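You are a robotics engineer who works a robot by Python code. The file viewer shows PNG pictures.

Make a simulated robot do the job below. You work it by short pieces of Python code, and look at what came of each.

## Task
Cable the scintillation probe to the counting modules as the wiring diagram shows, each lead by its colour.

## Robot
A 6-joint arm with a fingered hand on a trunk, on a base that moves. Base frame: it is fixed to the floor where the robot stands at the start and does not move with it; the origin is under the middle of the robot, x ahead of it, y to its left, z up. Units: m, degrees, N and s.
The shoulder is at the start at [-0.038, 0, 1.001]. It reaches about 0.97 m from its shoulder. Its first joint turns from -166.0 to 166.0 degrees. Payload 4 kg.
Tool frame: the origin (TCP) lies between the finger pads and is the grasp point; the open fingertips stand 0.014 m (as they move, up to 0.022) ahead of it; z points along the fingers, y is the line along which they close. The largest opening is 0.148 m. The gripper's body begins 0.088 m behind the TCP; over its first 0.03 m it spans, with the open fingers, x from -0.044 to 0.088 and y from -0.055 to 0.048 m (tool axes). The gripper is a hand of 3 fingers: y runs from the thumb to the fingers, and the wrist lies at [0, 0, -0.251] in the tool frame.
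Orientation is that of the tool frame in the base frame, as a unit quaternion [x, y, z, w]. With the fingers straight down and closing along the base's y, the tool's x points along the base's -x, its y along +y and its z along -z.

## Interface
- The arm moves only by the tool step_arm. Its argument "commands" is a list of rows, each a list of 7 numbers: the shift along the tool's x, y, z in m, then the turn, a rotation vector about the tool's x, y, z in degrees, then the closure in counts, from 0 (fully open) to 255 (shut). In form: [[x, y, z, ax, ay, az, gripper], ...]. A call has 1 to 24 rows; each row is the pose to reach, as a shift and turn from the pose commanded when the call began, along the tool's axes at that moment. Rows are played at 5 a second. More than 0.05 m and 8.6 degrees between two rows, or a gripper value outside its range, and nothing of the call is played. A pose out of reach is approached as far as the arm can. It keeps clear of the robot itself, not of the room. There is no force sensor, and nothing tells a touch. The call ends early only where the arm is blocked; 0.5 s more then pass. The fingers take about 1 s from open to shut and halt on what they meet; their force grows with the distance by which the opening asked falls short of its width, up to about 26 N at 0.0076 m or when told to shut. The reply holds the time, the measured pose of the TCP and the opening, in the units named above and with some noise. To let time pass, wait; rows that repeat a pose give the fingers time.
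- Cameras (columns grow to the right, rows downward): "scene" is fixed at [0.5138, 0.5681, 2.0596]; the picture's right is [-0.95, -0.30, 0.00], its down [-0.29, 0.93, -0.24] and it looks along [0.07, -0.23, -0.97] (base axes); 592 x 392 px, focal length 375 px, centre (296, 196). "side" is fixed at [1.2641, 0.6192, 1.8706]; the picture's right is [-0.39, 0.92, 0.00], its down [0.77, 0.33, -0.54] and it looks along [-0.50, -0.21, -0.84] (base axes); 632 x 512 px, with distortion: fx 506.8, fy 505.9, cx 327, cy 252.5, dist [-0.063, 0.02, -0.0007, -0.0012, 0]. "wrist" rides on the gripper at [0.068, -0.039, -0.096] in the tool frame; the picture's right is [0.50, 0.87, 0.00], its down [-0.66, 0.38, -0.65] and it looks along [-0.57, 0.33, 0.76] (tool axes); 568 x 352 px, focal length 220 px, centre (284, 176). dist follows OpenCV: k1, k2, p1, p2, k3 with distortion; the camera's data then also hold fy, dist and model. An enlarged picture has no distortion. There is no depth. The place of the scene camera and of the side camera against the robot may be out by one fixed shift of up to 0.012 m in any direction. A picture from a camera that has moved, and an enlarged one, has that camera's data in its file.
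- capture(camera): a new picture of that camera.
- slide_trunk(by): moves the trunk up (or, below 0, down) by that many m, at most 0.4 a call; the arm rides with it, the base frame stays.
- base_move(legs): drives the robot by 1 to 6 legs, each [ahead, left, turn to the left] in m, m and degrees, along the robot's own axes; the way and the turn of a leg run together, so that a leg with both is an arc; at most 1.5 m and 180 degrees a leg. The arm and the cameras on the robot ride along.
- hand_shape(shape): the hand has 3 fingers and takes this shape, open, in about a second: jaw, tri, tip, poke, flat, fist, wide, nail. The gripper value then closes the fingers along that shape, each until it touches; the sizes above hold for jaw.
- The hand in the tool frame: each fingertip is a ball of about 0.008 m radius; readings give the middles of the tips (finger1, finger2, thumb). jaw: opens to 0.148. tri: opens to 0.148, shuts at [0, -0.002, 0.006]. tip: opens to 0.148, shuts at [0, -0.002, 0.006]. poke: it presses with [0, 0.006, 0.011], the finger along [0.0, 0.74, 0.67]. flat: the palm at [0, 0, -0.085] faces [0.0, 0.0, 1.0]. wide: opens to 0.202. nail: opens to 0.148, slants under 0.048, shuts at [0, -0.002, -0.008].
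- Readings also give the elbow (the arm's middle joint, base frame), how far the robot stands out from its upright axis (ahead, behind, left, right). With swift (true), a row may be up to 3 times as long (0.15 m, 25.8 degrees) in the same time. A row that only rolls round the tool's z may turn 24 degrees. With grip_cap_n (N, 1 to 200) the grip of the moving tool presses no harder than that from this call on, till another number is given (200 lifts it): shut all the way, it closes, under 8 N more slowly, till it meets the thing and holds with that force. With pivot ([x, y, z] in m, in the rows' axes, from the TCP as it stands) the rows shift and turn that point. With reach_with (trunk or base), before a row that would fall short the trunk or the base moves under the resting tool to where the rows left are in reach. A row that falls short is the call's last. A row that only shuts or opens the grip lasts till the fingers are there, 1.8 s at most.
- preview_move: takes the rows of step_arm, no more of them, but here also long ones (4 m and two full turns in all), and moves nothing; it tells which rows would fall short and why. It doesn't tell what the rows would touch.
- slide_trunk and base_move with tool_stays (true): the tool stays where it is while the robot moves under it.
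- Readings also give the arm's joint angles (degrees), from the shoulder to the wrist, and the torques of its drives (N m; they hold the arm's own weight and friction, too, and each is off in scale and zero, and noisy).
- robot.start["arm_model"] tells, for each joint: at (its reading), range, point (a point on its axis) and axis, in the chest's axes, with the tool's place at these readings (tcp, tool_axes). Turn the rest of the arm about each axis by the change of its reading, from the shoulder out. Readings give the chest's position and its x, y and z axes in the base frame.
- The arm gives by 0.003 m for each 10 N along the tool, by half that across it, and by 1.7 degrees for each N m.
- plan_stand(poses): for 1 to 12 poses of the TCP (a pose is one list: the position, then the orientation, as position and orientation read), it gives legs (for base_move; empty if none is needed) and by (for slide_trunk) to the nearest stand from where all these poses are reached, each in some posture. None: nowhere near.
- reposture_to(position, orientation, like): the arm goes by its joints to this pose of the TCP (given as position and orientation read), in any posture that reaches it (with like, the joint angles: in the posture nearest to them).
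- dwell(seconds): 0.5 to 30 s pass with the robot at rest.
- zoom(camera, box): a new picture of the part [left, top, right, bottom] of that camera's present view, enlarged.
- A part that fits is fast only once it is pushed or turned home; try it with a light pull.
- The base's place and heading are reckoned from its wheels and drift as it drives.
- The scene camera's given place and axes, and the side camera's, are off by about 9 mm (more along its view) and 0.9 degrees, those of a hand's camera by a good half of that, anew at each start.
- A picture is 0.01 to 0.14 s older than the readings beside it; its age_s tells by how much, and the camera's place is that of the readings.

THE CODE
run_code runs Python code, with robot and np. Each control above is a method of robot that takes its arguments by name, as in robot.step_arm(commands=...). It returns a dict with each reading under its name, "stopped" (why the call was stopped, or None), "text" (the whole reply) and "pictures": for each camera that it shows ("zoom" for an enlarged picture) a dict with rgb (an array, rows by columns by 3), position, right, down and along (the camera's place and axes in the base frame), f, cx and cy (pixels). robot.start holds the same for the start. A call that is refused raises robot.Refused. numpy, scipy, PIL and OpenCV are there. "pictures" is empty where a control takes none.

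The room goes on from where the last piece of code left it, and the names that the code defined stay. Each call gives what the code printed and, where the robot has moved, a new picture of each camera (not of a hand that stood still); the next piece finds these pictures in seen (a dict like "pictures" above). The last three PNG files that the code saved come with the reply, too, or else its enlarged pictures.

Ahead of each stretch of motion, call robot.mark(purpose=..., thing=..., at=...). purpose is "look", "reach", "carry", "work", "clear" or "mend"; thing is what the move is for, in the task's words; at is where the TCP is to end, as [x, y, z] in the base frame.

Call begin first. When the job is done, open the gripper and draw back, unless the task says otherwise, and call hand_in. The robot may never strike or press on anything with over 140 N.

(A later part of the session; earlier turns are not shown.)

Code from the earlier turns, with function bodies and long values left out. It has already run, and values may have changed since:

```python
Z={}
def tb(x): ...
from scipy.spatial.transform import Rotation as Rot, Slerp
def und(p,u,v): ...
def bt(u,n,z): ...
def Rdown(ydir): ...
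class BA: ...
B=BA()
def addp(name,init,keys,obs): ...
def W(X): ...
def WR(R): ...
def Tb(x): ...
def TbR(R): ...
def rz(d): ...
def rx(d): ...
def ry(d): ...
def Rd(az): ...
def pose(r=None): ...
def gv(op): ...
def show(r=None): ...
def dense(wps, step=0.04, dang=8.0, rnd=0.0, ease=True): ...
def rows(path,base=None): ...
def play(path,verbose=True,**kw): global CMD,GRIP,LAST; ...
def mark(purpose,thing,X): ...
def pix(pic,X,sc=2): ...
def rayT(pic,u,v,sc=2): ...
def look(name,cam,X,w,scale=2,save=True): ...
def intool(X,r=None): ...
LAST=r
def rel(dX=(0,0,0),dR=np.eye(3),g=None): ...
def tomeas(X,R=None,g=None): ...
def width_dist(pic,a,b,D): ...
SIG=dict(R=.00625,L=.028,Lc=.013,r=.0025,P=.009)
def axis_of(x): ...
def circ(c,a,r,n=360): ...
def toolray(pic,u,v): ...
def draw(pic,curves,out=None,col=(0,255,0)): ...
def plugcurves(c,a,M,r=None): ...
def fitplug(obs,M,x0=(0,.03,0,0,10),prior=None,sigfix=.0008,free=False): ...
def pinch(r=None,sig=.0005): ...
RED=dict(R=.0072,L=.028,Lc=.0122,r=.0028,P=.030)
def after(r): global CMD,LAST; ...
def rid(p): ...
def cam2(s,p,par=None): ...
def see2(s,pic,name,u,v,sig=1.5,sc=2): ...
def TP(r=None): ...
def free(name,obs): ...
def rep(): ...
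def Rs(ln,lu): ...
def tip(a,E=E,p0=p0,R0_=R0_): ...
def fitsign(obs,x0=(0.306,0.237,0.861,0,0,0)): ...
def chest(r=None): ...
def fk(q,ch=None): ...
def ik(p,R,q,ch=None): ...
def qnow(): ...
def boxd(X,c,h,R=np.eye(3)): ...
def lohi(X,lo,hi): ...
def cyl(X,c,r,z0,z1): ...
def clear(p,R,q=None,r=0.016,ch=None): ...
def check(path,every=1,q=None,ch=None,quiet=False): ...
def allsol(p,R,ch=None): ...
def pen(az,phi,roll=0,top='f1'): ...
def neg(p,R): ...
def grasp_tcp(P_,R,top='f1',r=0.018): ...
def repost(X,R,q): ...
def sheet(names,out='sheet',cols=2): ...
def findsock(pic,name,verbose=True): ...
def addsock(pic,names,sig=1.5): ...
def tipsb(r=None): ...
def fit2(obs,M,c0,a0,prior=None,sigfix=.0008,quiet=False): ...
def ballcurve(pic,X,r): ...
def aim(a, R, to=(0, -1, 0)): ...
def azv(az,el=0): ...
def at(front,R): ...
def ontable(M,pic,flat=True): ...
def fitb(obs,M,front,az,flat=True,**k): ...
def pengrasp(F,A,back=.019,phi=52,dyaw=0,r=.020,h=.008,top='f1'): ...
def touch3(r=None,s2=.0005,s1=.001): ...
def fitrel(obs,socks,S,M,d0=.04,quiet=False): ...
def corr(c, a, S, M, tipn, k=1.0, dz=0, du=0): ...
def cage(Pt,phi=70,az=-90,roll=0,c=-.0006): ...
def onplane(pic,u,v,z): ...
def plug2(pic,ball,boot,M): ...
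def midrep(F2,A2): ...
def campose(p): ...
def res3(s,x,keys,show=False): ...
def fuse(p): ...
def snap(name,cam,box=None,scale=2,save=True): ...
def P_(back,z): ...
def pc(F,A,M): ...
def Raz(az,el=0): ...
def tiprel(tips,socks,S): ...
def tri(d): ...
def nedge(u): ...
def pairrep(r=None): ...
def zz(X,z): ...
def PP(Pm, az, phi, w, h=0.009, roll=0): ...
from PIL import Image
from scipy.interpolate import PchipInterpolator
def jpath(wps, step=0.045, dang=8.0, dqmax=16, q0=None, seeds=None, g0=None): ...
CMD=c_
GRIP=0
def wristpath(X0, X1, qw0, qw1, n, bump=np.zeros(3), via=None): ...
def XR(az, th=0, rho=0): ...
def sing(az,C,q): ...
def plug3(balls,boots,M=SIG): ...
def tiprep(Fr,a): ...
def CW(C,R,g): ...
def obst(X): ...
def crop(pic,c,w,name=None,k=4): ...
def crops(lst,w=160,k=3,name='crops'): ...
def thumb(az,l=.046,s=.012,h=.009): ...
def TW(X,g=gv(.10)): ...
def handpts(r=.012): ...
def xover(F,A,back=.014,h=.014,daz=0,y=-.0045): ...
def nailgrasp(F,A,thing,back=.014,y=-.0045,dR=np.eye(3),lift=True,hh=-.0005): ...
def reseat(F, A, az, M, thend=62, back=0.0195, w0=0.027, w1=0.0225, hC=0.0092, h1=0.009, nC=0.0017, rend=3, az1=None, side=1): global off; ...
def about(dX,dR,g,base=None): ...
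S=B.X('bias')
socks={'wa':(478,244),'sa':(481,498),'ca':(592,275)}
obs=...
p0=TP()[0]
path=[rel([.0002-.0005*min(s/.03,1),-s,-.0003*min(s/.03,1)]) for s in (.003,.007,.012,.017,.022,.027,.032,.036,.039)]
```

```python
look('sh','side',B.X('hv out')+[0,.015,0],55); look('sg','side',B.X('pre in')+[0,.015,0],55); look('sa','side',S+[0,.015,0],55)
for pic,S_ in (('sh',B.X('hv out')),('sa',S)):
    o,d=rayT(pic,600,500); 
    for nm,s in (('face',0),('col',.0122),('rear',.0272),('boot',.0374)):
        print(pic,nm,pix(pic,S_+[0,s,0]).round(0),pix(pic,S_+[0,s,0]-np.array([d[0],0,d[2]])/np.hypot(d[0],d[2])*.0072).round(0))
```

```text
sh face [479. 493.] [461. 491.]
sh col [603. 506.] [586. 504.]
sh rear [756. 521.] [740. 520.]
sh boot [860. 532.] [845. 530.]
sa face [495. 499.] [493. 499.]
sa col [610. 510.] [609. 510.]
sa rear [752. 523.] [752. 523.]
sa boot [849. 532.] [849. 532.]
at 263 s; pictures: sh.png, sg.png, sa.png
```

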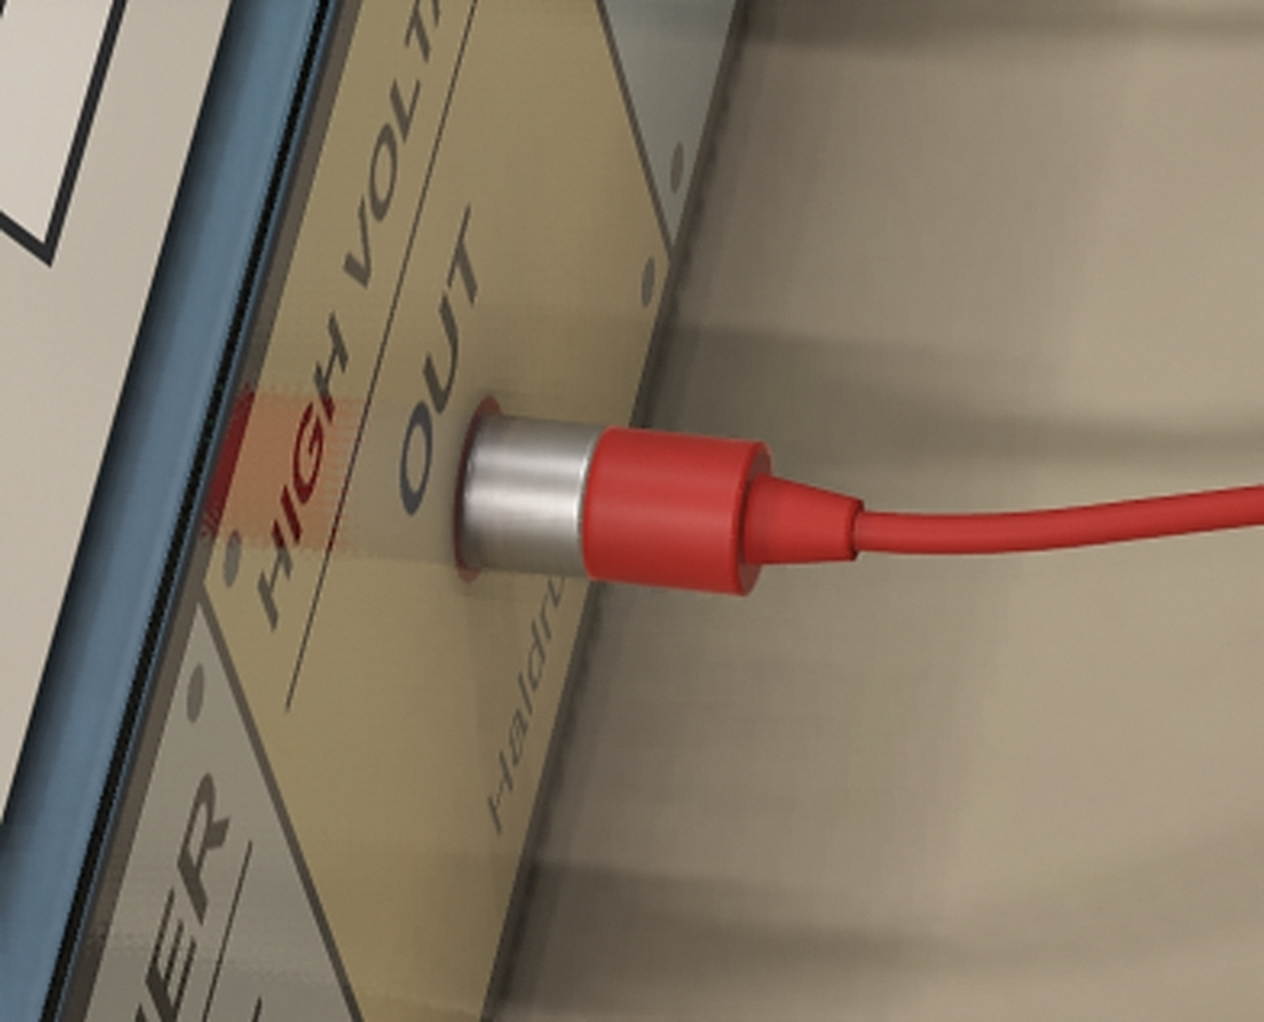

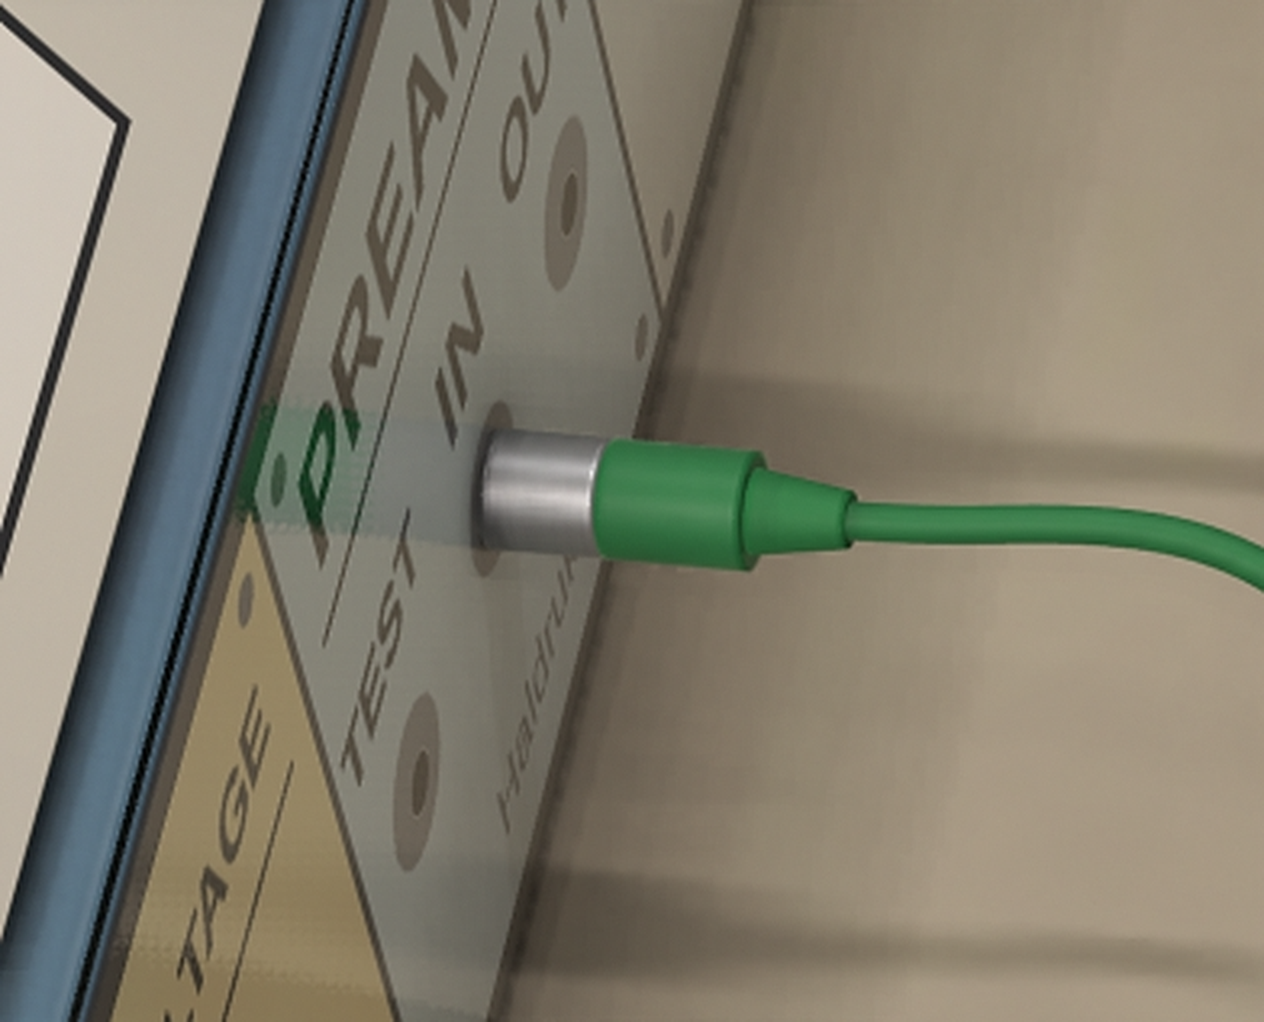

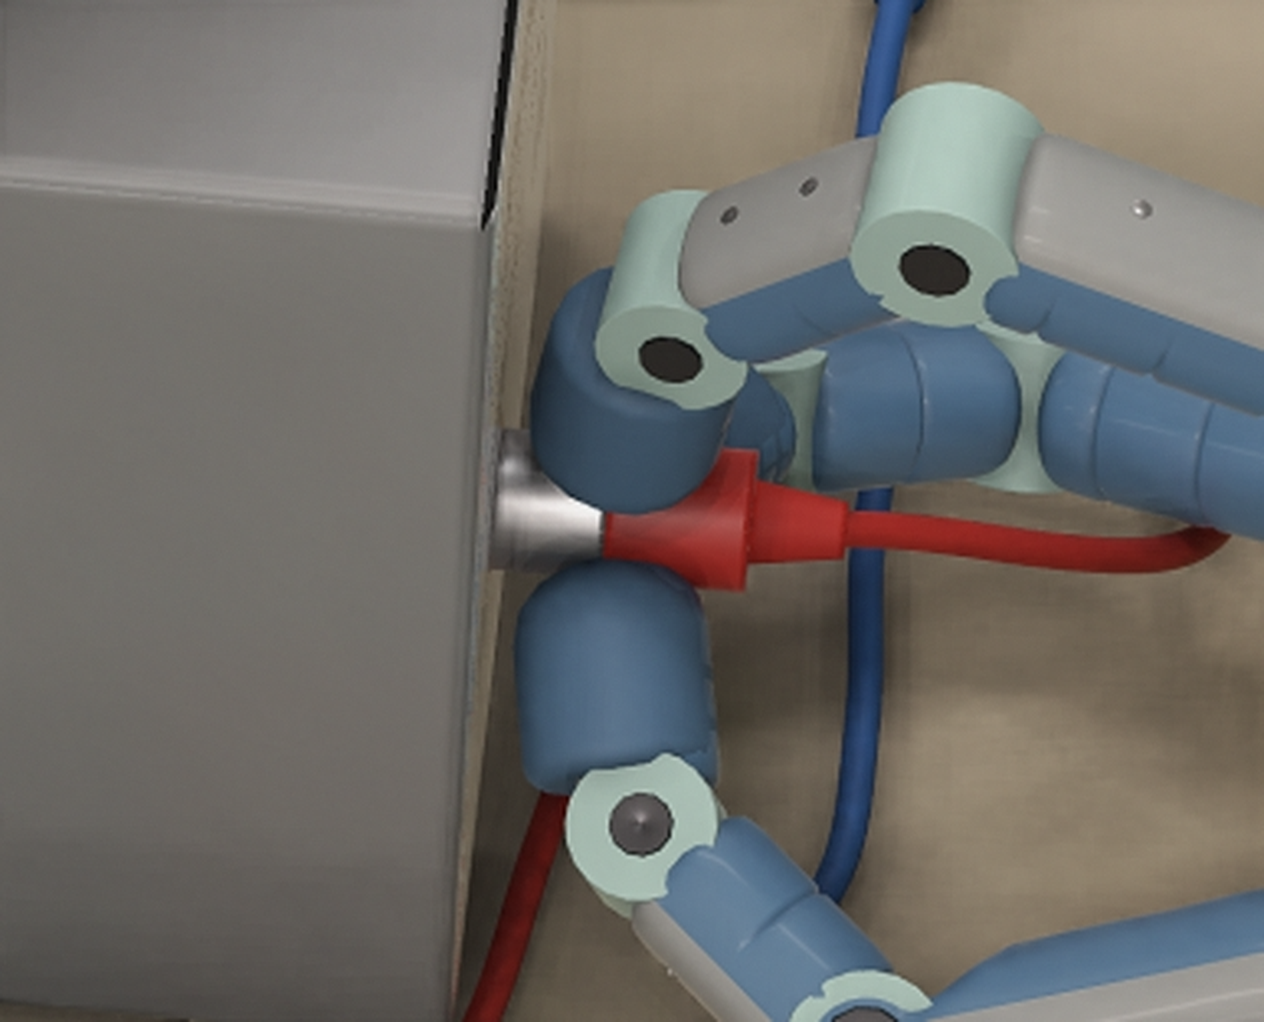

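```python
for k in ('d_h12','w_h9f','s_i2'):
    im=Image.fromarray(Z[k]['rgb']); im.resize((im.width*2,im.height*2),Image.LANCZOS).save('old_'+k+'.png')
    r=Z[k]['read']; print(k,TP(r)[1].round(2),r['fingertips'])
```

```text
d_h12 [[ 1.  0.  0.]
 [ 0. -1.  0.]
 [ 0. -0. -1.]] [[0.0126, 0.0038, 0.0053], [-0.0109, 0.0023, 0.0045], [0.0001, -0.0078, 0.003]]
w_h9f [[ 1.   -0.02 -0.  ]
 [-0.02 -1.   -0.01]
 [-0.    0.01 -1.  ]] [[0.0126, 0.0038, 0.0053], [-0.0121, 0.0042, 0.0052], [-0.0002, -0.0088, 0.0042]]
s_i2 [[ 0.49 -0.87 -0.  ]
 [-0.52 -0.29 -0.8 ]
 [ 0.7   0.4  -0.6 ]] [[0.006, 0.0043, 0.0019], [-0.0117, 0.0083, 0.0046], [-0.0002, -0.0144, 0.0053]]
at 263 s; pictures: old_d_h12.png, old_w_h9f.png, old_s_i2.png
```

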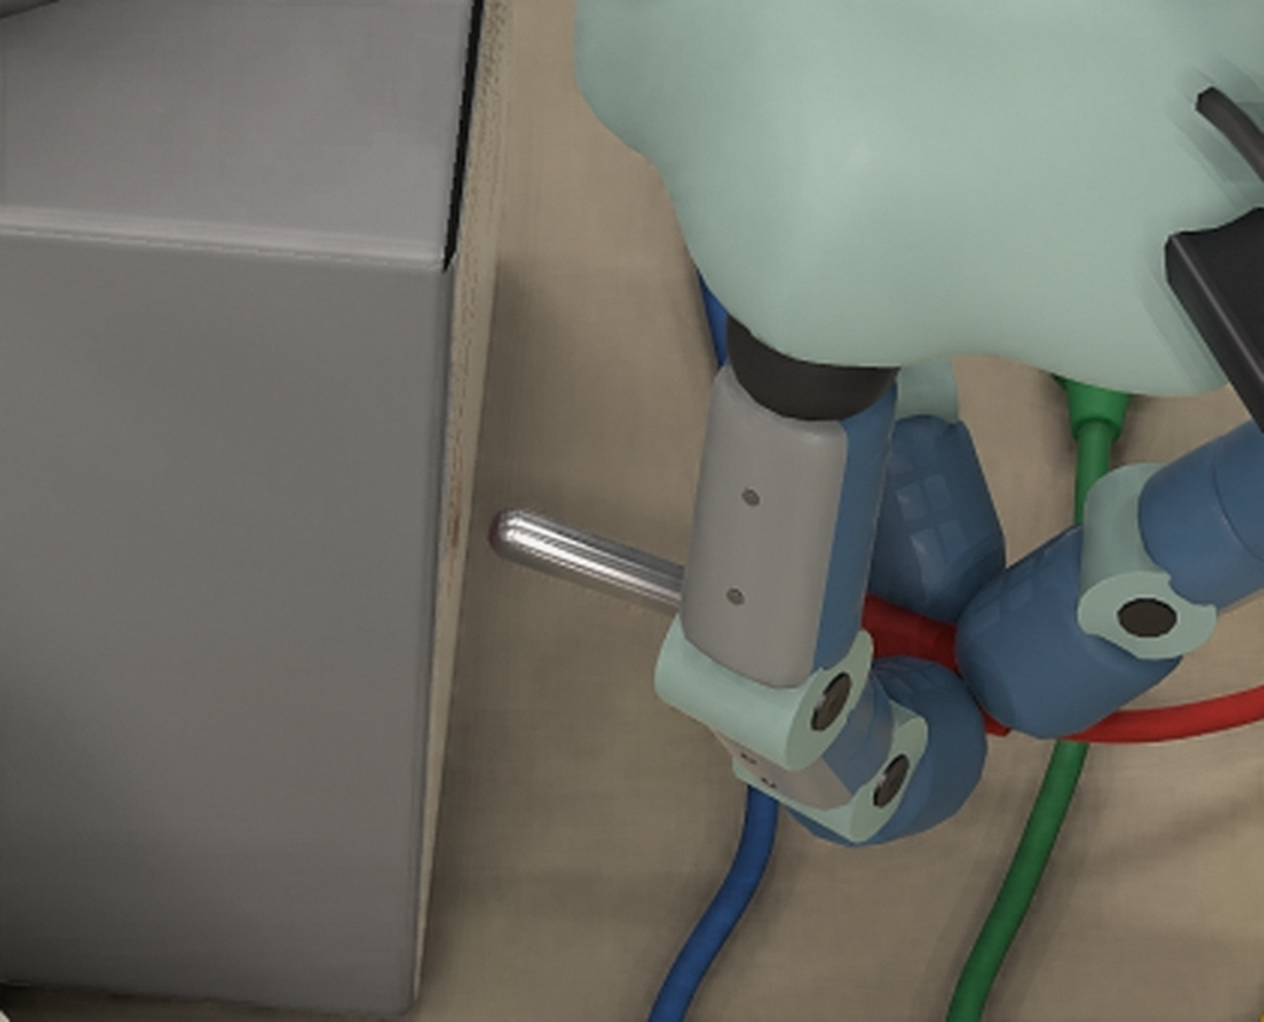

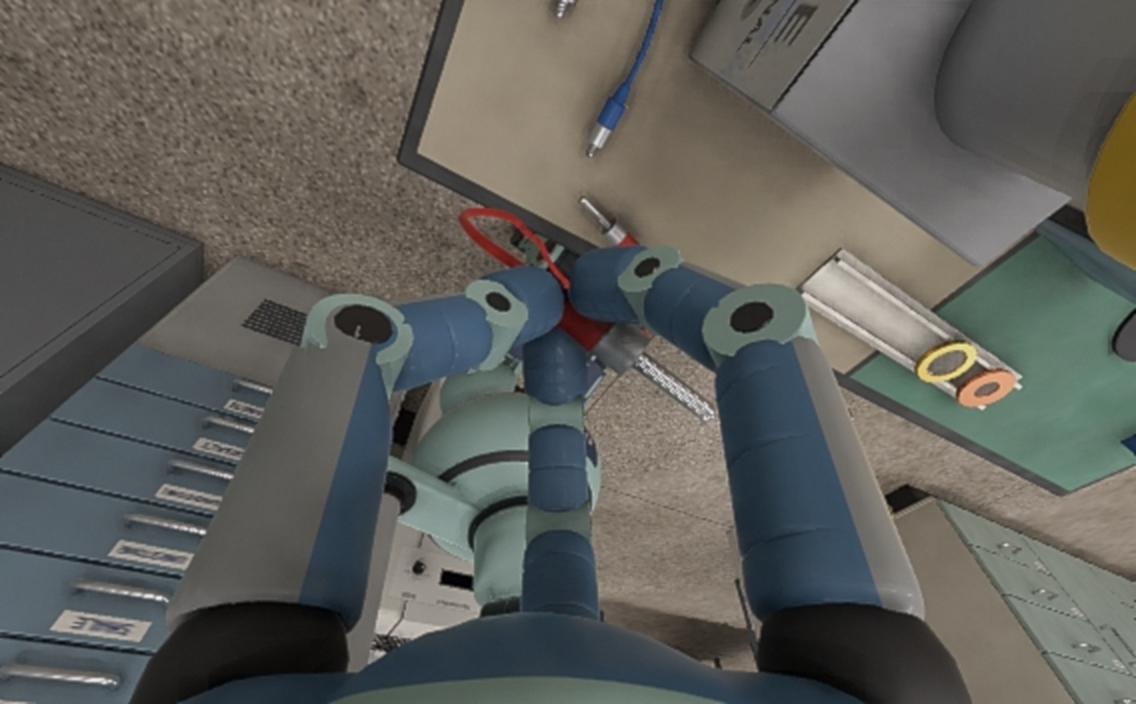

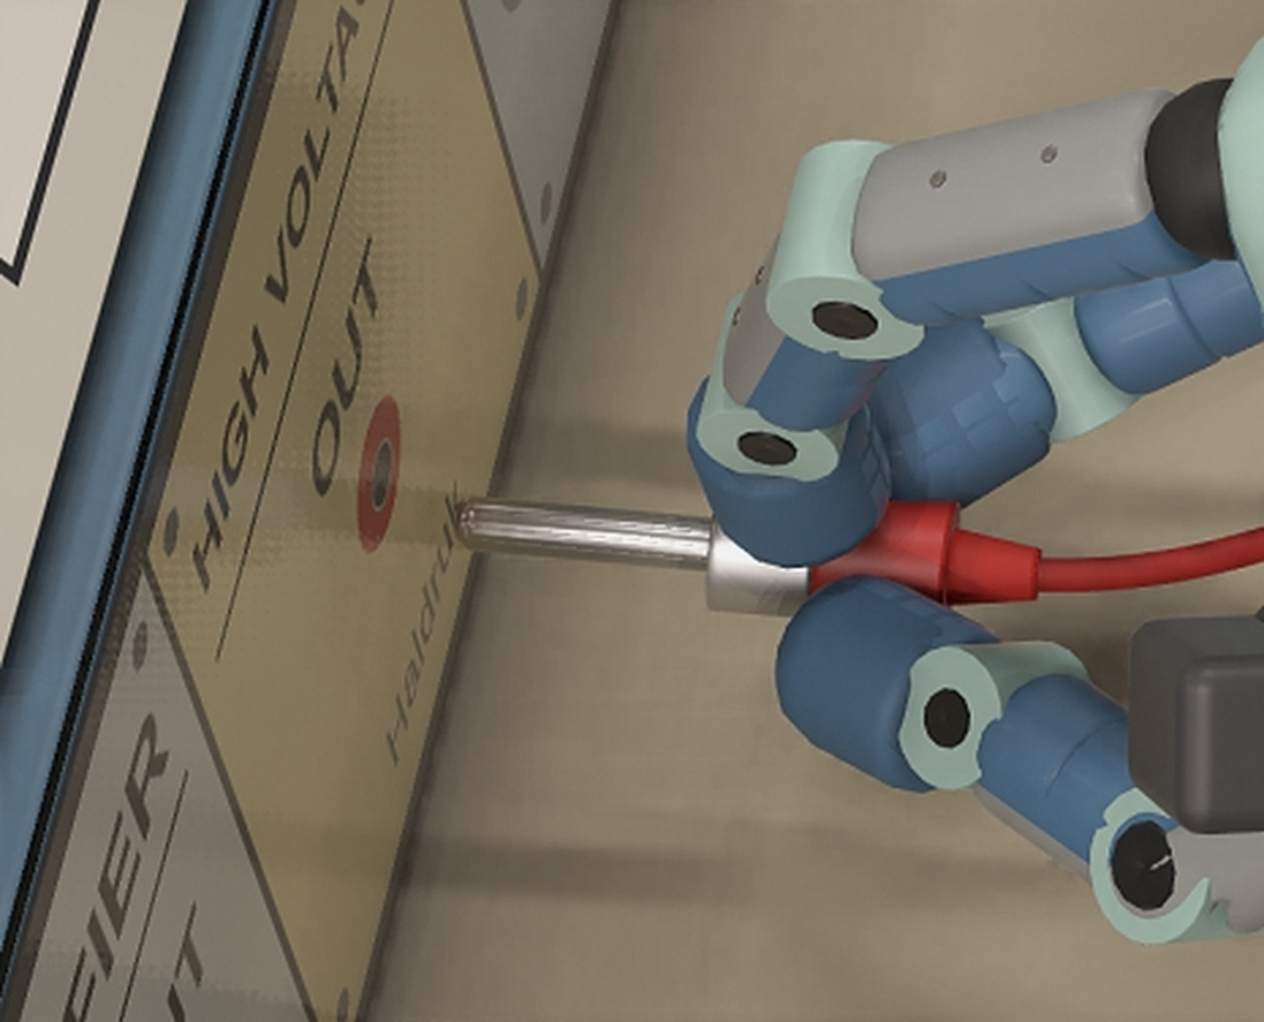

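```python
p1=TP()[0]; print(p1)
play([rel([0,.004,-.0006]),rel([0,.0085,-.0012])]); print('moved',((TP()[0]-p1)*1e3).round(1))
look('sa','side',S+[0,.015,0],55)
```

```text
[0.0041 0.2432 0.9133]
t 263.6 stopped None TCP [0.004  0.2438 0.9134] z [-0.1076 -0.9914 -0.074 ] yaz 176.1 w 0.0108
  cmd-meas mm [-0.2553  1.0191  3.0604] deg [ 0.006  0.412 -0.31 ]
  tips [[0.0111, 0.0069, -0.0093], [-0.0122, 0.0061, -0.0091], [-0.0002, -0.0133, -0.0088]] q [45.4, 62.4, 0.0, 135.9, -39.9, -105.5, 50.2] tau [-0.2, -21.17, -0.23, -0.69, -0.35, -0.7, 0.12]
moved [-0.1  0.6  0.1]
at 264 s; pictures: scene, wrist, side, sa.png
```

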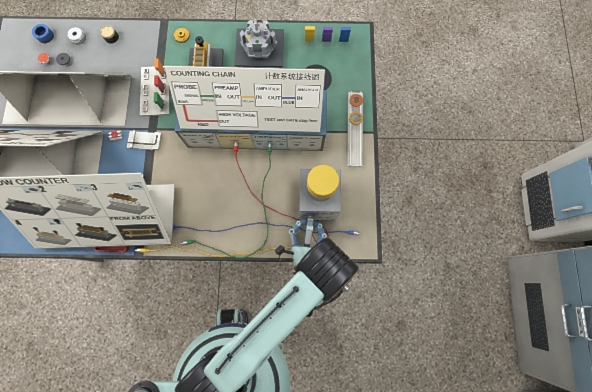

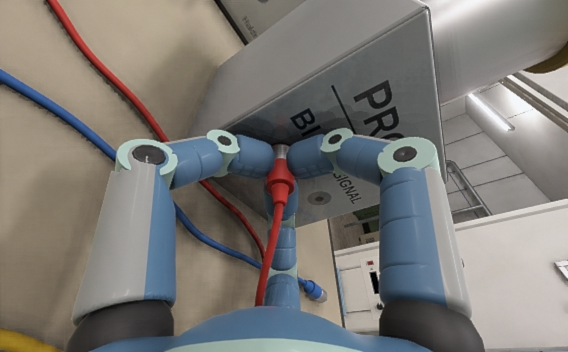

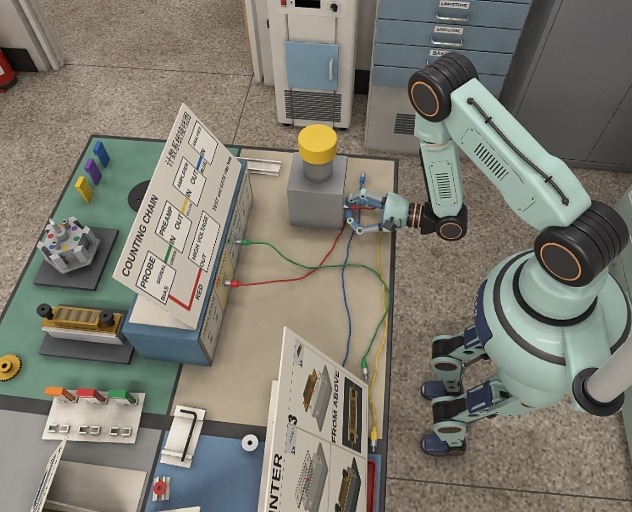

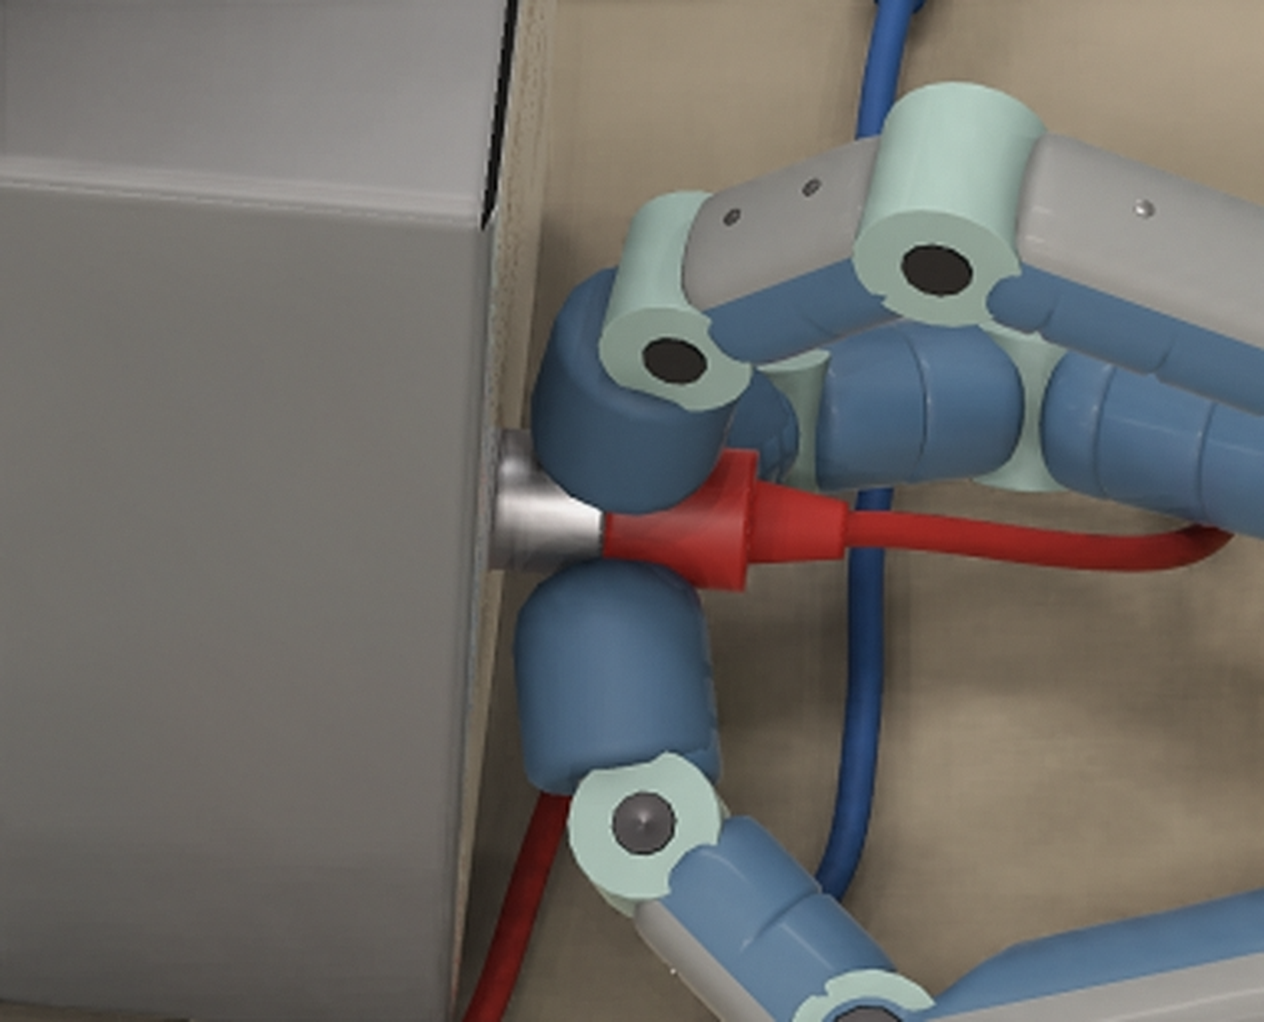

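```python
look('cb','scene',[-.13,.27,.866],70,save=False); 
Fb,Ab=np.array([-.1495,.258,.86625]),azv(-179)
XH,RH=xover(Fb,Ab); XH=XH+[0,.002,.0025]; print(XH)
g4=gv(.04); X0,R0=Tb(CMD[0]),TbR(CMD[1])
w0=(X0+[0,.003,.0],R0,g4)
wps=[(X0+[0,.010,.022],R0,g4),(X0+[-.012,.024,.052],rx(8)@R0,g4),(np.array([-.075,.300,.985]),rz(-28)@rx(38)@ry(-12)@R0,g4),(np.array([-.130,.285,.945]),XR(-168,8,0),gv(.036)),(XH+[0,.003,.025],RH,gv(.036)),(XH,RH,gv(.036))]
path=jpath(wps,step=.04,seeds={3:[45,35,110,5,25,110]},dqmax=13,g0=g4)
qe=check(path,1)
```

```text
[-0.1356  0.2647  0.8765]
0 [0.004 0.254 0.934] [  47.   60.  139.  -41. -106.   49.] dq 3 
1 [-0.005  0.269  0.963] [ 50.  50. 144. -43. -97.  51.] dq 9 
2 [-0.019  0.262  0.978] [ 50.  41. 145. -41. -84.  55.] dq 13 BAD
3 [-0.042  0.256  0.991] [ 48.  33. 145. -34. -73.  59.] dq 12 BAD
4 [-0.06   0.257  1.002] [ 46.  27. 145. -27. -63.  63.] dq 10 
5 [-0.072  0.264  1.007] [ 45.  23. 145. -21. -54.  67.] dq 9 
6 [-0.077  0.275  1.005] [ 43.  20. 145. -17. -46.  71.] dq 8 
7 [-0.077  0.289  0.996] [ 42.  19. 145. -13. -39.  75.] dq 7 
8 [-0.074  0.306  0.978] [ 42.  18. 144. -11. -32.  78.] dq 7 
9 [-0.073  0.319  0.963] [ 42.  19. 143. -10. -25.  83.] dq 7 
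10 [-0.075  0.327  0.952] [ 42.  19. 141.  -9. -18.  88.] dq 7 
11 [-0.079  0.33   0.944] [ 42.  20. 137.  -8. -11.  93.] dq 7 
12 [-0.085  0.33   0.94 ] [ 42.  21. 133.  -8.  -3.  99.] dq 7 
13 [-0.093  0.326  0.939] [ 42.  22. 129.  -7.   4. 106.] dq 7 
14 [-0.102  0.32   0.94 ] [ 42.  24. 124.  -6.  11. 112.] dq 7 
15 [-0.112  0.311  0.942] [ 42.  26. 118.  -5.  19. 118.] dq 7 
16 [-0.121  0.3    0.946] [ 42.  28. 112.  -4.  26. 124.] dq 7 
17 [-0.13   0.284  0.945] [ 42.  31. 105.  -2.  33. 129.] dq 7 
18 [-0.135  0.271  0.929] [ 42.  36.  99.   3.  38. 132.] dq 6 
19 [-0.135  0.268  0.894] [ 43.  41.  95.   6.  40. 133.] dq 6 
20 [-0.136  0.265  0.876] [ 43.  43.  95.   6.  38. 133.] dq 2 
rows 21 max dq 13 {'table': (16, 'f30', 20), 'bin': (209, 'f270', 20), 'diag': (228, 'f270', 18), 'probe': (0, 'f270', 16), 'sign': (328, 'cam', 0)}
at 264 s; pictures: 547_zoom.png
```

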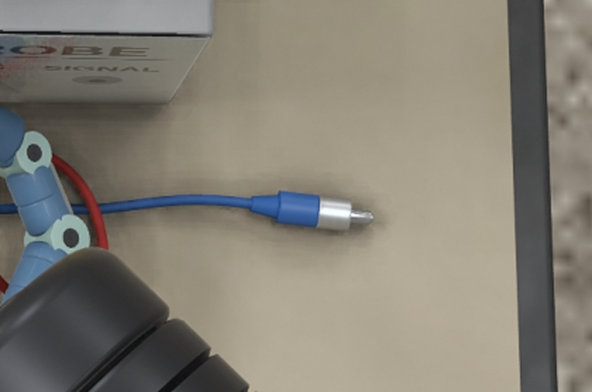

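```python
wps=[(X0+[0,.010,.022],R0,g4),(X0+[-.025,.035,.052],rx(5)@R0,g4),(np.array([-.105,.320,.975]),rz(-16)@rx(26)@ry(-14)@R0,g4),(np.array([-.152,.305,.94]),XR(-168,6,0),gv(.036)),(XH+[-.004,.007,.025],RH,gv(.036)),(XH,RH,gv(.036))]
path=jpath(wps,step=.04,seeds={3:[45,35,110,5,25,110]},dqmax=13,g0=g4)
qe=check(path,1)
for i in range(len(path)): print(i,clear(path[i][0],path[i][1],None,.027)['probe'],end=' ')
```

```text
0 [0.005 0.253 0.934] [  47.   60.  139.  -41. -106.   49.] dq 3 
1 [-0.011  0.274  0.962] [  53.   53.  143.  -46. -100.   51.] dq 7 
2 [-0.044  0.281  0.982] [ 57.  43. 144. -47. -87.  56.] dq 12 
3 [-0.072  0.288  0.995] [ 58.  36. 144. -44. -77.  65.] dq 10 
4 [-0.09   0.298  0.996] [ 59.  32. 144. -42. -69.  71.] dq 8 
5 [-0.102  0.311  0.986] [ 59.  30. 144. -40. -62.  77.] dq 7 
6 [-0.107  0.327  0.965] [ 59.  29. 144. -38. -56.  81.] dq 6 
7 [-0.115  0.342  0.945] [ 58.  29. 143. -36. -49.  84.] dq 7 
8 [-0.126  0.355  0.928] [ 58.  30. 141. -33. -41.  88.] dq 8 
9 [-0.137  0.367  0.915] [ 57.  30. 139. -30. -33.  91.] dq 8 
10 [-0.149  0.376  0.906] [ 56.  30. 136. -27. -25.  95.] dq 8 
11 [-0.158  0.381  0.9  ] [ 55.  30. 133. -23. -16.  98.] dq 9 
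12 [-0.165  0.383  0.899] [ 54.  30. 129. -19.  -7. 102.] dq 9 
13 [-0.169  0.38   0.901] [ 52.  30. 124. -15.   2. 105.] dq 9 
14 [-0.169  0.372  0.906] [ 51.  31. 120. -11.  11. 109.] dq 9 
15 [-0.165  0.357  0.915] [ 49.  31. 115.  -7.  20. 113.] dq 9 
16 [-0.158  0.334  0.927] [ 47.  32. 109.  -3.  28. 117.] dq 8 
17 [-0.152  0.304  0.94 ] [ 46.  32. 104.   1.  35. 123.] dq 7 
18 [-0.148  0.281  0.929] [ 45.  36.  99.   5.  38. 129.] dq 6 
19 [-0.138  0.27   0.893] [ 43.  41.  95.   6.  40. 132.] dq 5 
20 [-0.136  0.265  0.876] [ 43.  43.  95.   6.  38. 133.] dq 2 
rows 21 max dq 12 {'table': (16, 'f30', 20), 'bin': (209, 'f270', 20), 'diag': (238, 'f270', 19), 'probe': (11, 'palm', 20), 'sign': (328, 'cam', 0)}
0 (15, 'f30') 1 (35, 'f30') 2 (41, 'tip') 3 (49, 'f270') 4 (57, 'f270') 5 (66, 'f270') 6 (79, 'f270') 7 (90, 'f270') 8 (98, 'f270') 9 (96, 'cam') 10 (91, 'cam') 11 (90, 'cam') 12 (92, 'cam') 13 (92, 'f270') 14 (81, 'f270') 15 (66, 'f270') 16 (49, 'f270') 17 (41, 'f270') 18 (39, 'palm') 19 (16, 'palm') 20 (11, 'palm')
at 264 s; pictures: none, as the robot has not moved
```

```python
def tpath(wps,step=.04,dang=8.0,dqmax=14,seeds=None,g0=None,start=None,q0=None):
    # TCP on a smooth curve through the waypoints, wrist joints interpolated
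    X0,R0=start or (Tb(CMD[0]),TbR(CMD[1])); ch=chest(); q,_=ik(X0,R0,qnow() if q0 is None else q0)
    Q=[q];G=[GRIP if g0 is None else g0];XX=[X0];RR=[R0]
    for i,(X,R,g) in enumerate(wps):
        X=np.array(X,float)
        if seeds and seeds.get(i) is not None: q,e=ik(X,R,np.array(seeds[i],float))
        else:
            sl=Slerp([0,1],Rot.from_matrix([RR[-1],R]))
            for t in np.linspace(0,1,9)[1:]: q,e=ik(XX[-1]+(X-XX[-1])*t,sl(t).as_matrix(),q)
        if e>1e-3: print('no ik',i)
        Q.append(q);G.append(g);XX.append(X);RR.append(R)
    Q=np.array(Q);XX=np.array(XX)
    d=np.r_[0,np.cumsum(np.hypot(np.linalg.norm(np.diff(XX,axis=0),axis=1)/step,np.abs(np.diff(Q[:,3:],axis=0)).max(1)/10)**.8+1e-3)]
    sx=PchipInterpolator(d,XX); sq=PchipInterpolator(d,Q)
    def at(t):
        q=sq(t).copy(); X=sx(t)
        for it in range(8):
            P_,R_,pts,ax=fk(q,ch); J=np.cross(ax[:3],P_-pts[:3]).T; dq=np.degrees(np.linalg.solve(J,X-P_)); q[:3]+=dq
            if np.abs(dq).max()<.005: break
        return X,fk(q,ch)[1],q
    ts=np.linspace(0,d[-1],240); F_=[at(t) for t in ts]
    P_=np.array([f[0] for f in F_]); R_=Rot.from_matrix([f[1] for f in F_]); qs=np.array([f[2] for f in F_])
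    ds=np.max([np.linalg.norm(np.diff(P_,axis=0),axis=1)/step,np.degrees((R_[:-1].inv()*R_[1:]).magnitude())/dang,np.abs(np.diff(qs,axis=0)).max(1)/dqmax],axis=0)+1e-7
    s=np.r_[0,np.cumsum(ds)];L=s[-1]
    inc=np.r_[.5,np.ones(int(np.ceil(L-.95))),.45] if L>2.2 else np.ones(max(1,int(np.ceil(L))))
    tt=np.interp(np.cumsum(inc)/inc.sum()*L,s,ts)
    out=[at(t)[:2]+(float(np.interp(t,d,G)),) for t in tt]
    out[-1]=(np.array(wps[-1][0],float),wps[-1][1],wps[-1][2]); return out
wps=[(X0+[0,.010,.022],R0,g4),(X0+[-.025,.035,.052],rx(5)@R0,g4),(np.array([-.105,.312,.970]),rz(-16)@rx(24)@ry(-14)@R0,g4),(np.array([-.152,.295,.935]),XR(-172,4,0),gv(.036)),(XH+[-.004,.007,.025],RH,gv(.036)),(XH,RH,gv(.036))]
path=tpath(wps,step=.04,seeds={3:[45,35,110,5,25,110]},dqmax=13,g0=g4)
qe=check(path,1)
for i in range(len(path)): print(i,clear(path[i][0],path[i][1],None,.027)['probe'],end=' ')
```

```text
0 [0.004 0.253 0.934] [  47.   60.  139.  -41. -106.   49.] dq 3 
1 [-0.011  0.272  0.963] [ 53.  52. 143. -46. -99.  50.] dq 7 
2 [-0.038  0.289  0.969] [ 57.  46. 144. -47. -89.  55.] dq 10 
3 [-0.063  0.3    0.97 ] [ 59.  41. 145. -44. -81.  61.] dq 8 
4 [-0.084  0.307  0.97 ] [ 59.  37. 145. -41. -74.  68.] dq 8 
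5 [-0.101  0.312  0.97 ] [ 58.  33. 144. -38. -65.  75.] dq 8 
6 [-0.111  0.312  0.97 ] [ 56.  29. 143. -35. -55.  82.] dq 10 
7 [-0.119  0.312  0.969] [ 54.  26. 141. -31. -45.  87.] dq 11 
8 [-0.125  0.311  0.967] [ 51.  24. 139. -27. -34.  92.] dq 11 
9 [-0.13   0.31   0.966] [ 49.  22. 136. -24. -24.  96.] dq 10 
10 [-0.134  0.309  0.964] [ 47.  22. 132. -20. -14. 100.] dq 10 
11 [-0.138  0.308  0.961] [ 45.  22. 128. -17.  -5. 103.] dq 9 
12 [-0.142  0.307  0.959] [ 44.  23. 124. -14.   3. 107.] dq 8 
13 [-0.144  0.306  0.956] [ 44.  25. 119. -11.  11. 110.] dq 8 
14 [-0.147  0.304  0.953] [ 44.  27. 115.  -8.  19. 113.] dq 7 
15 [-0.149  0.302  0.949] [ 44.  29. 110.  -5.  25. 117.] dq 7 
16 [-0.151  0.3    0.944] [ 44.  31. 106.  -2.  31. 120.] dq 6 
17 [-0.152  0.297  0.939] [ 45.  34. 102.   1.  36. 124.] dq 5 
18 [-0.149  0.288  0.925] [ 45.  36.  99.   4.  39. 129.] dq 5 
19 [-0.138  0.269  0.893] [ 43.  41.  95.   6.  40. 132.] dq 5 
20 [-0.136  0.265  0.876] [ 43.  43.  95.   6.  38. 133.] dq 2 
rows 21 max dq 11 {'table': (16, 'f30', 20), 'bin': (209, 'f270', 20), 'diag': (237, 'f270', 19), 'probe': (11, 'palm', 20), 'sign': (328, 'cam', 0)}
0 (14, 'f30') 1 (33, 'f30') 2 (46, 'f30') 3 (54, 'f30') 4 (59, 'f30') 5 (66, 'f270') 6 (62, 'f270') 7 (58, 'f270') 8 (52, 'f270') 9 (46, 'f270') 10 (39, 'f270') 11 (30, 'f270') 12 (21, 'f270') 13 (14, 'f270') 14 (14, 'f270') 15 (21, 'f270') 16 (31, 'f270') 17 (41, 'f270') 18 (42, 'palm') 19 (15, 'palm') 20 (11, 'palm')
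at 264 s; pictures: none, as the robot has not moved
```

```python
play([rel([0,.0025,0])],verbose=False); mv=(TP()[0]-p1)[1]*1e3; print('pull moved %.1f'%mv, LAST['joint torques'])
look('sp','side',S+[0,.015,0],55,save=False)
if mv<1.8:
    X0=X0+[0,.001,0]
    mark('clear','red lead',X0+[-.025,.035,.052])
    wps=[(X0+[0,.010,.022],R0,g4),(X0+[-.028,.032,.050],rx(4)@R0,g4),(np.array([-.118,.308,.964]),rz(-16)@rx(24)@ry(-14)@R0,g4),(np.array([-.156,.298,.935]),XR(-172,4,0),gv(.036)),(XH+[-.004,.007,.025],RH,gv(.036)),(XH,RH,gv(.036))]
    path=tpath(wps,step=.04,seeds={3:[45,35,110,5,25,110]},dqmax=13,g0=g4,start=(X0,R0)); check(path,30)
    play([(X0,R0,g4),(X0,R0,g4)]+path[:3],verbose=False)
    mark('reach','blue lead',XH)
    play(path[3:]); pairrep()
    snap('wa','wrist',[184,60,404,196]); look('sa','side',[-.06,.28,.87],170)
crops([('sp',(560,510))],w=300,k=2)
```

```text
pull moved 0.8 [1.15, -20.32, 0.03, 0.54, 0.16, -0.64, 0.1]
0 [0.004 0.254 0.934] [  47.   60.  139.  -41. -106.   49.] dq 3 
20 [-0.136  0.265  0.876] [ 43.  43.  95.   6.  38. 133.] dq 2 
rows 21 max dq 11 {'table': (16, 'f30', 20), 'bin': (209, 'f270', 20), 'diag': (237, 'f270', 19), 'probe': (11, 'palm', 20), 'sign': (329, 'cam', 0)}
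t 269.8 stopped None TCP [-0.1354  0.265   0.8749] z [ 0.002  -0.0003 -1.    ] yaz 91.3 w 0.0369
  cmd-meas mm [-0.1429 -0.2466  1.6   ] deg [ 0.0163  0.1134 -0.2617]
  tips [[0.0228, 0.0137, -0.0083], [-0.0224, 0.0131, -0.0082], [0.0, -0.0264, -0.0085]] q [42.7, 43.6, 0.0, 94.8, 6.4, 37.7, 132.1] tau [0.65, -24.6, -0.42, -4.02, 0.27, -0.1, 0.0]
h [23.2 23.1 23.4] pair dist 45.4 r [26.6 25.9 26.4] z [-8.3 -8.2 -8.5] w 0.0369
Traceback (most recent call last):
  File "code234", line 12, in <module>
    crops([('sp',(560,510))],w=300,k=2)
    ~~~~~^^^^^^^^^^^^^^^^^^^^^^^^^^^^^^
  File "code194", line 11, in crops
    Image.fromarray(np.hstack([crop(p_,c_,w,k=k) for p_,c_ in lst])).save(name+'.png')
                               ~~~~^^^^^^^^^^^^^
  File "code194", line 3, in crop
    im=np.array(Image.open(pic+'.png').convert('RGB')); x0,y0=int(c[0]-w//2),int(c[1]-w//2); a=im[y0:y0+w,x0:x0+w].astype(float)
                ~~~~~~~~~~^^^^^^^^^^^^
FileNotFoundError: [Errno 2] No such file or directory: 'sp.png'
at 270 s; pictures: scene, wrist, side, wa.png, sa.png
```

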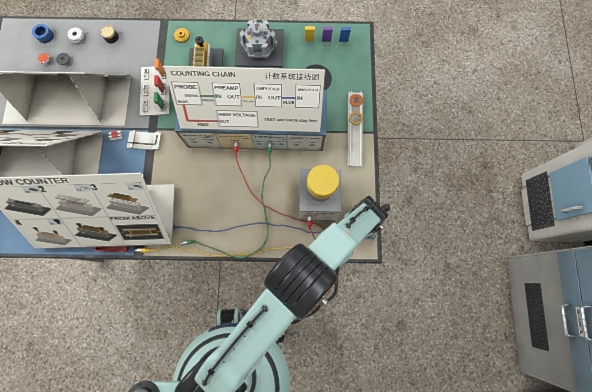

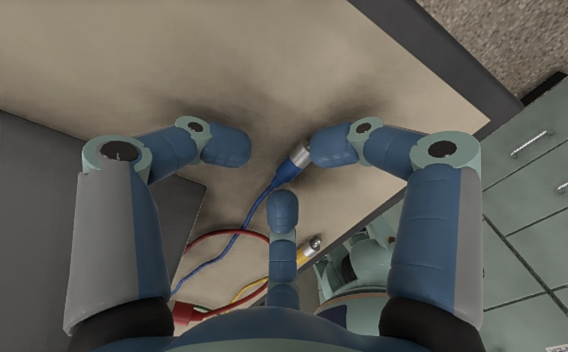

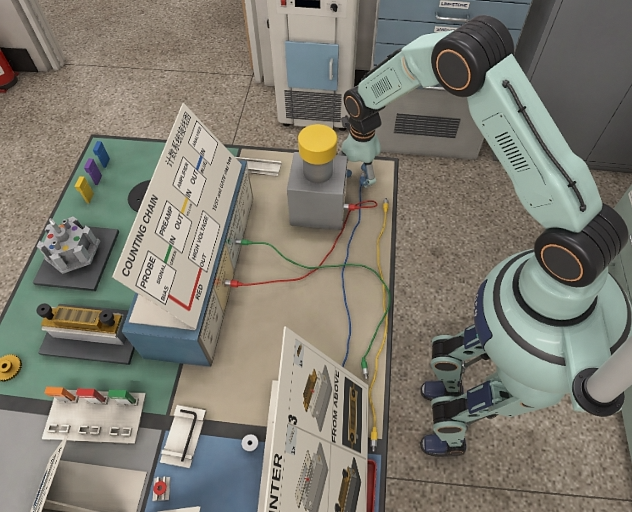

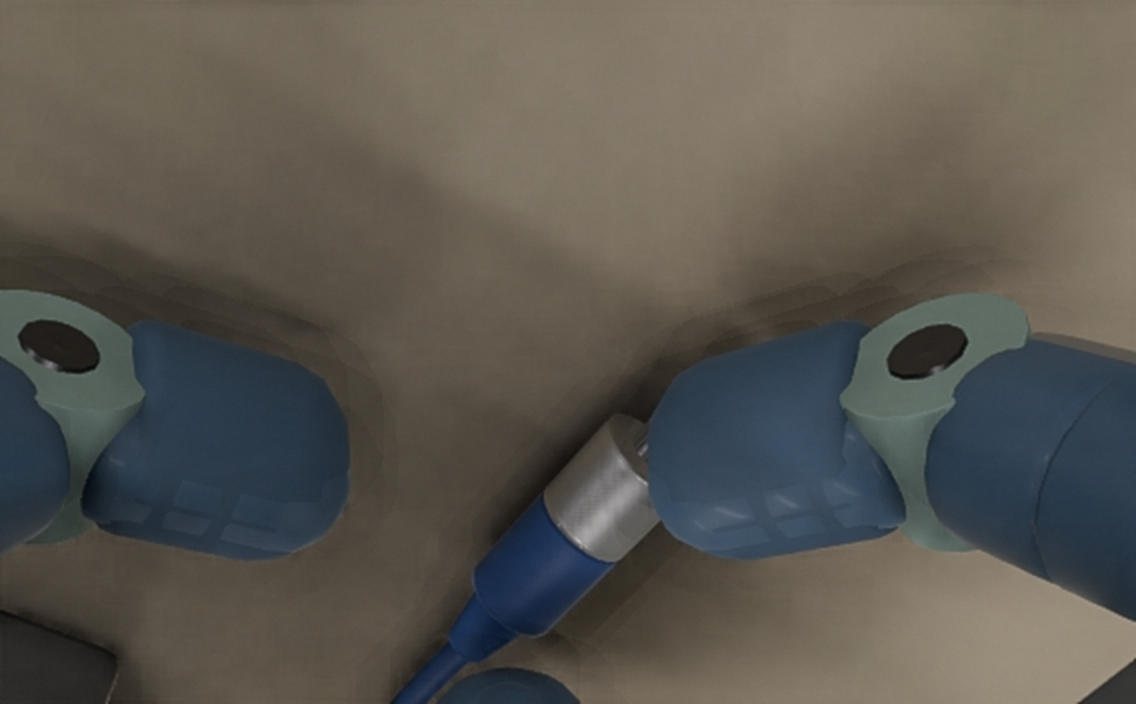

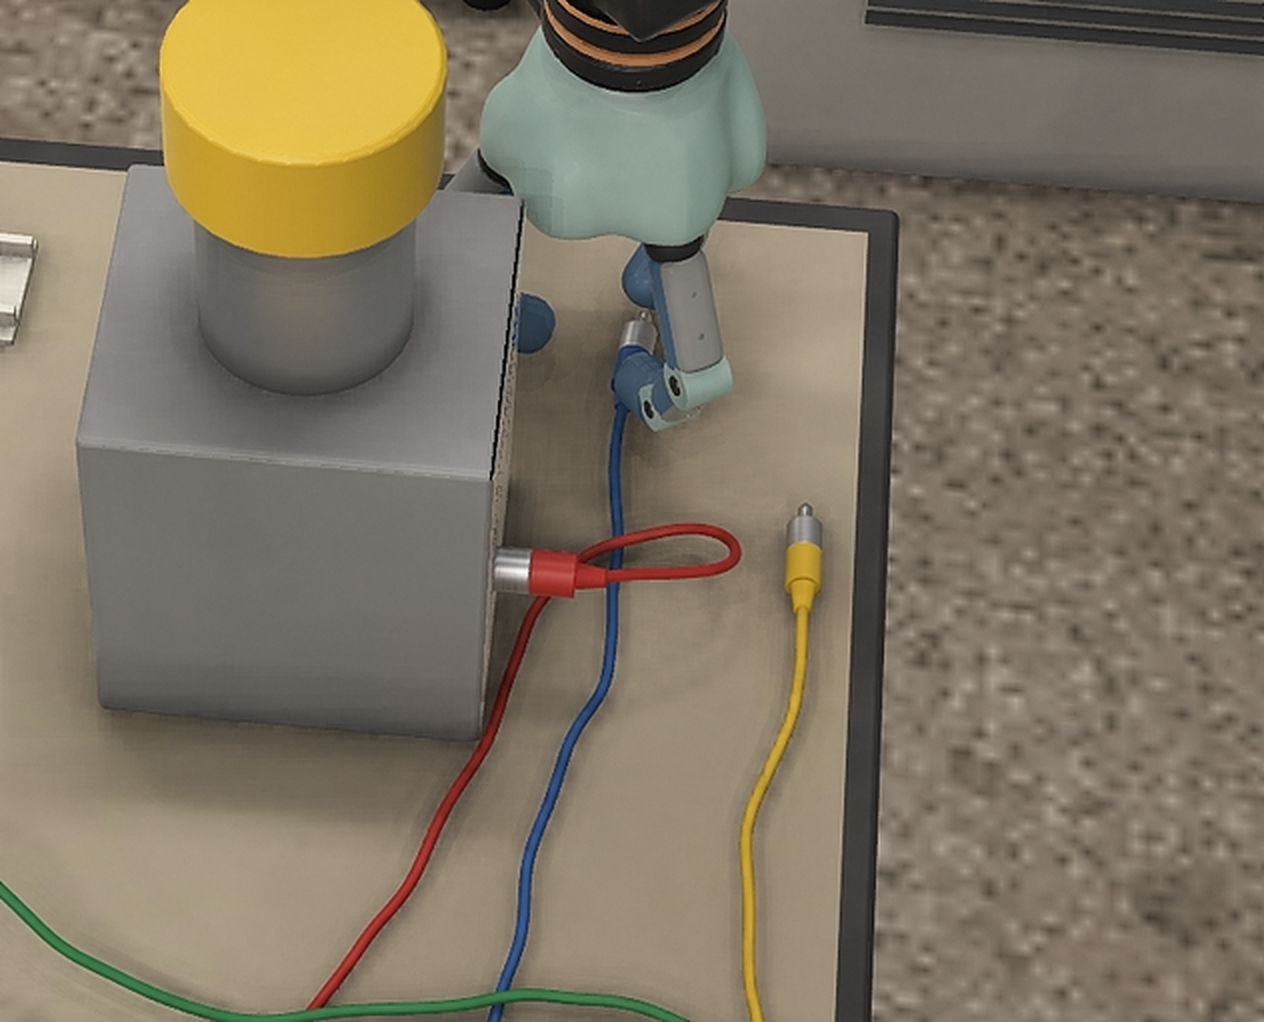

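```python
def lying(obs,M,F0,az0):
    p,R=TP(Z[obs[0][0]]['read'])
    def pr(c,a): return [((p+R@c)[2]-.86-M['R'])/.0003,(R@a)[2]/.01]
    c,a=fit2(obs,M,R.T@(np.array(F0)-p),R.T@azv(az0),pr); return p+R@c,R@a
obs=[('wa','body',600,428),('wa','body',560,476),('wa','body',490,555),('wa','body',645,537),('wa','body',560,620),('wa','col',575,543),('wa','col',552,518),('wa','rear',485,605),('wa','rear',520,634),('wa','front',628,463),('wa','front',611,425)]
Fb,Ab=lying(obs,SIG,[-.15,.268,.866],175)
print(onplane('wa',458,650,.8662), Fb-Ab*.0374)
print(onplane('cb',2*363,2*216,.8662),onplane('cb',2*252,2*204,.8662))
```

```text
tool: front [11.2  0.5  8.4] axis [ 0.912 -0.41  -0.005] | bench front [-0.1467  0.2656  0.8663] tip [-0.1546  0.2618  0.8663] az -154.5 el 0.2
 res [ -6.2 -24.7  -1.7  30.4 -12.1   4.  -12.5  -0.8  -0.   16.7  -0.2   0.    0.3]
   f1 along 5.3 dist 23.6 height 16.6
   f2 along -35.7 dist 16.9 height 16.7
   th along 0.9 dist 33.7 height 16.9
[-0.1101  0.2732  0.8662] [-0.1129  0.2817  0.8661]
[-0.1545  0.2772  0.8662] [-0.1127  0.2736  0.8662]
at 270 s; pictures: none, as the robot has not moved
```

```python
Fb,Ab=lying(obs,SIG,[-.148,.2767,.866],175)
print(onplane('wa',458,650,.8662), Fb-Ab*.0374)
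```

```text
tool: front [12.7 12.4  8.5] axis [ 0.994  0.106 -0.01 ] | bench front [-0.1485  0.2775  0.8661] tip [-0.1572  0.2782  0.8662] az 175.2 el 0.5
 res [ 0.6 -0.7 -1.  -0.3 -1.3 -0.1  0.7 -0.5 -0.4  1.  -1.  -0.4  0.8]
   f1 along 10.3 dist 16.7 height 16.7
   f2 along -34.7 dist 17.6 height 17.0
   th along -16.6 dist 41.0 height 17.2
[-0.1101  0.2732  0.8662] [-0.1112  0.2743  0.8658]
at 270 s; pictures: none, as the robot has not moved
```

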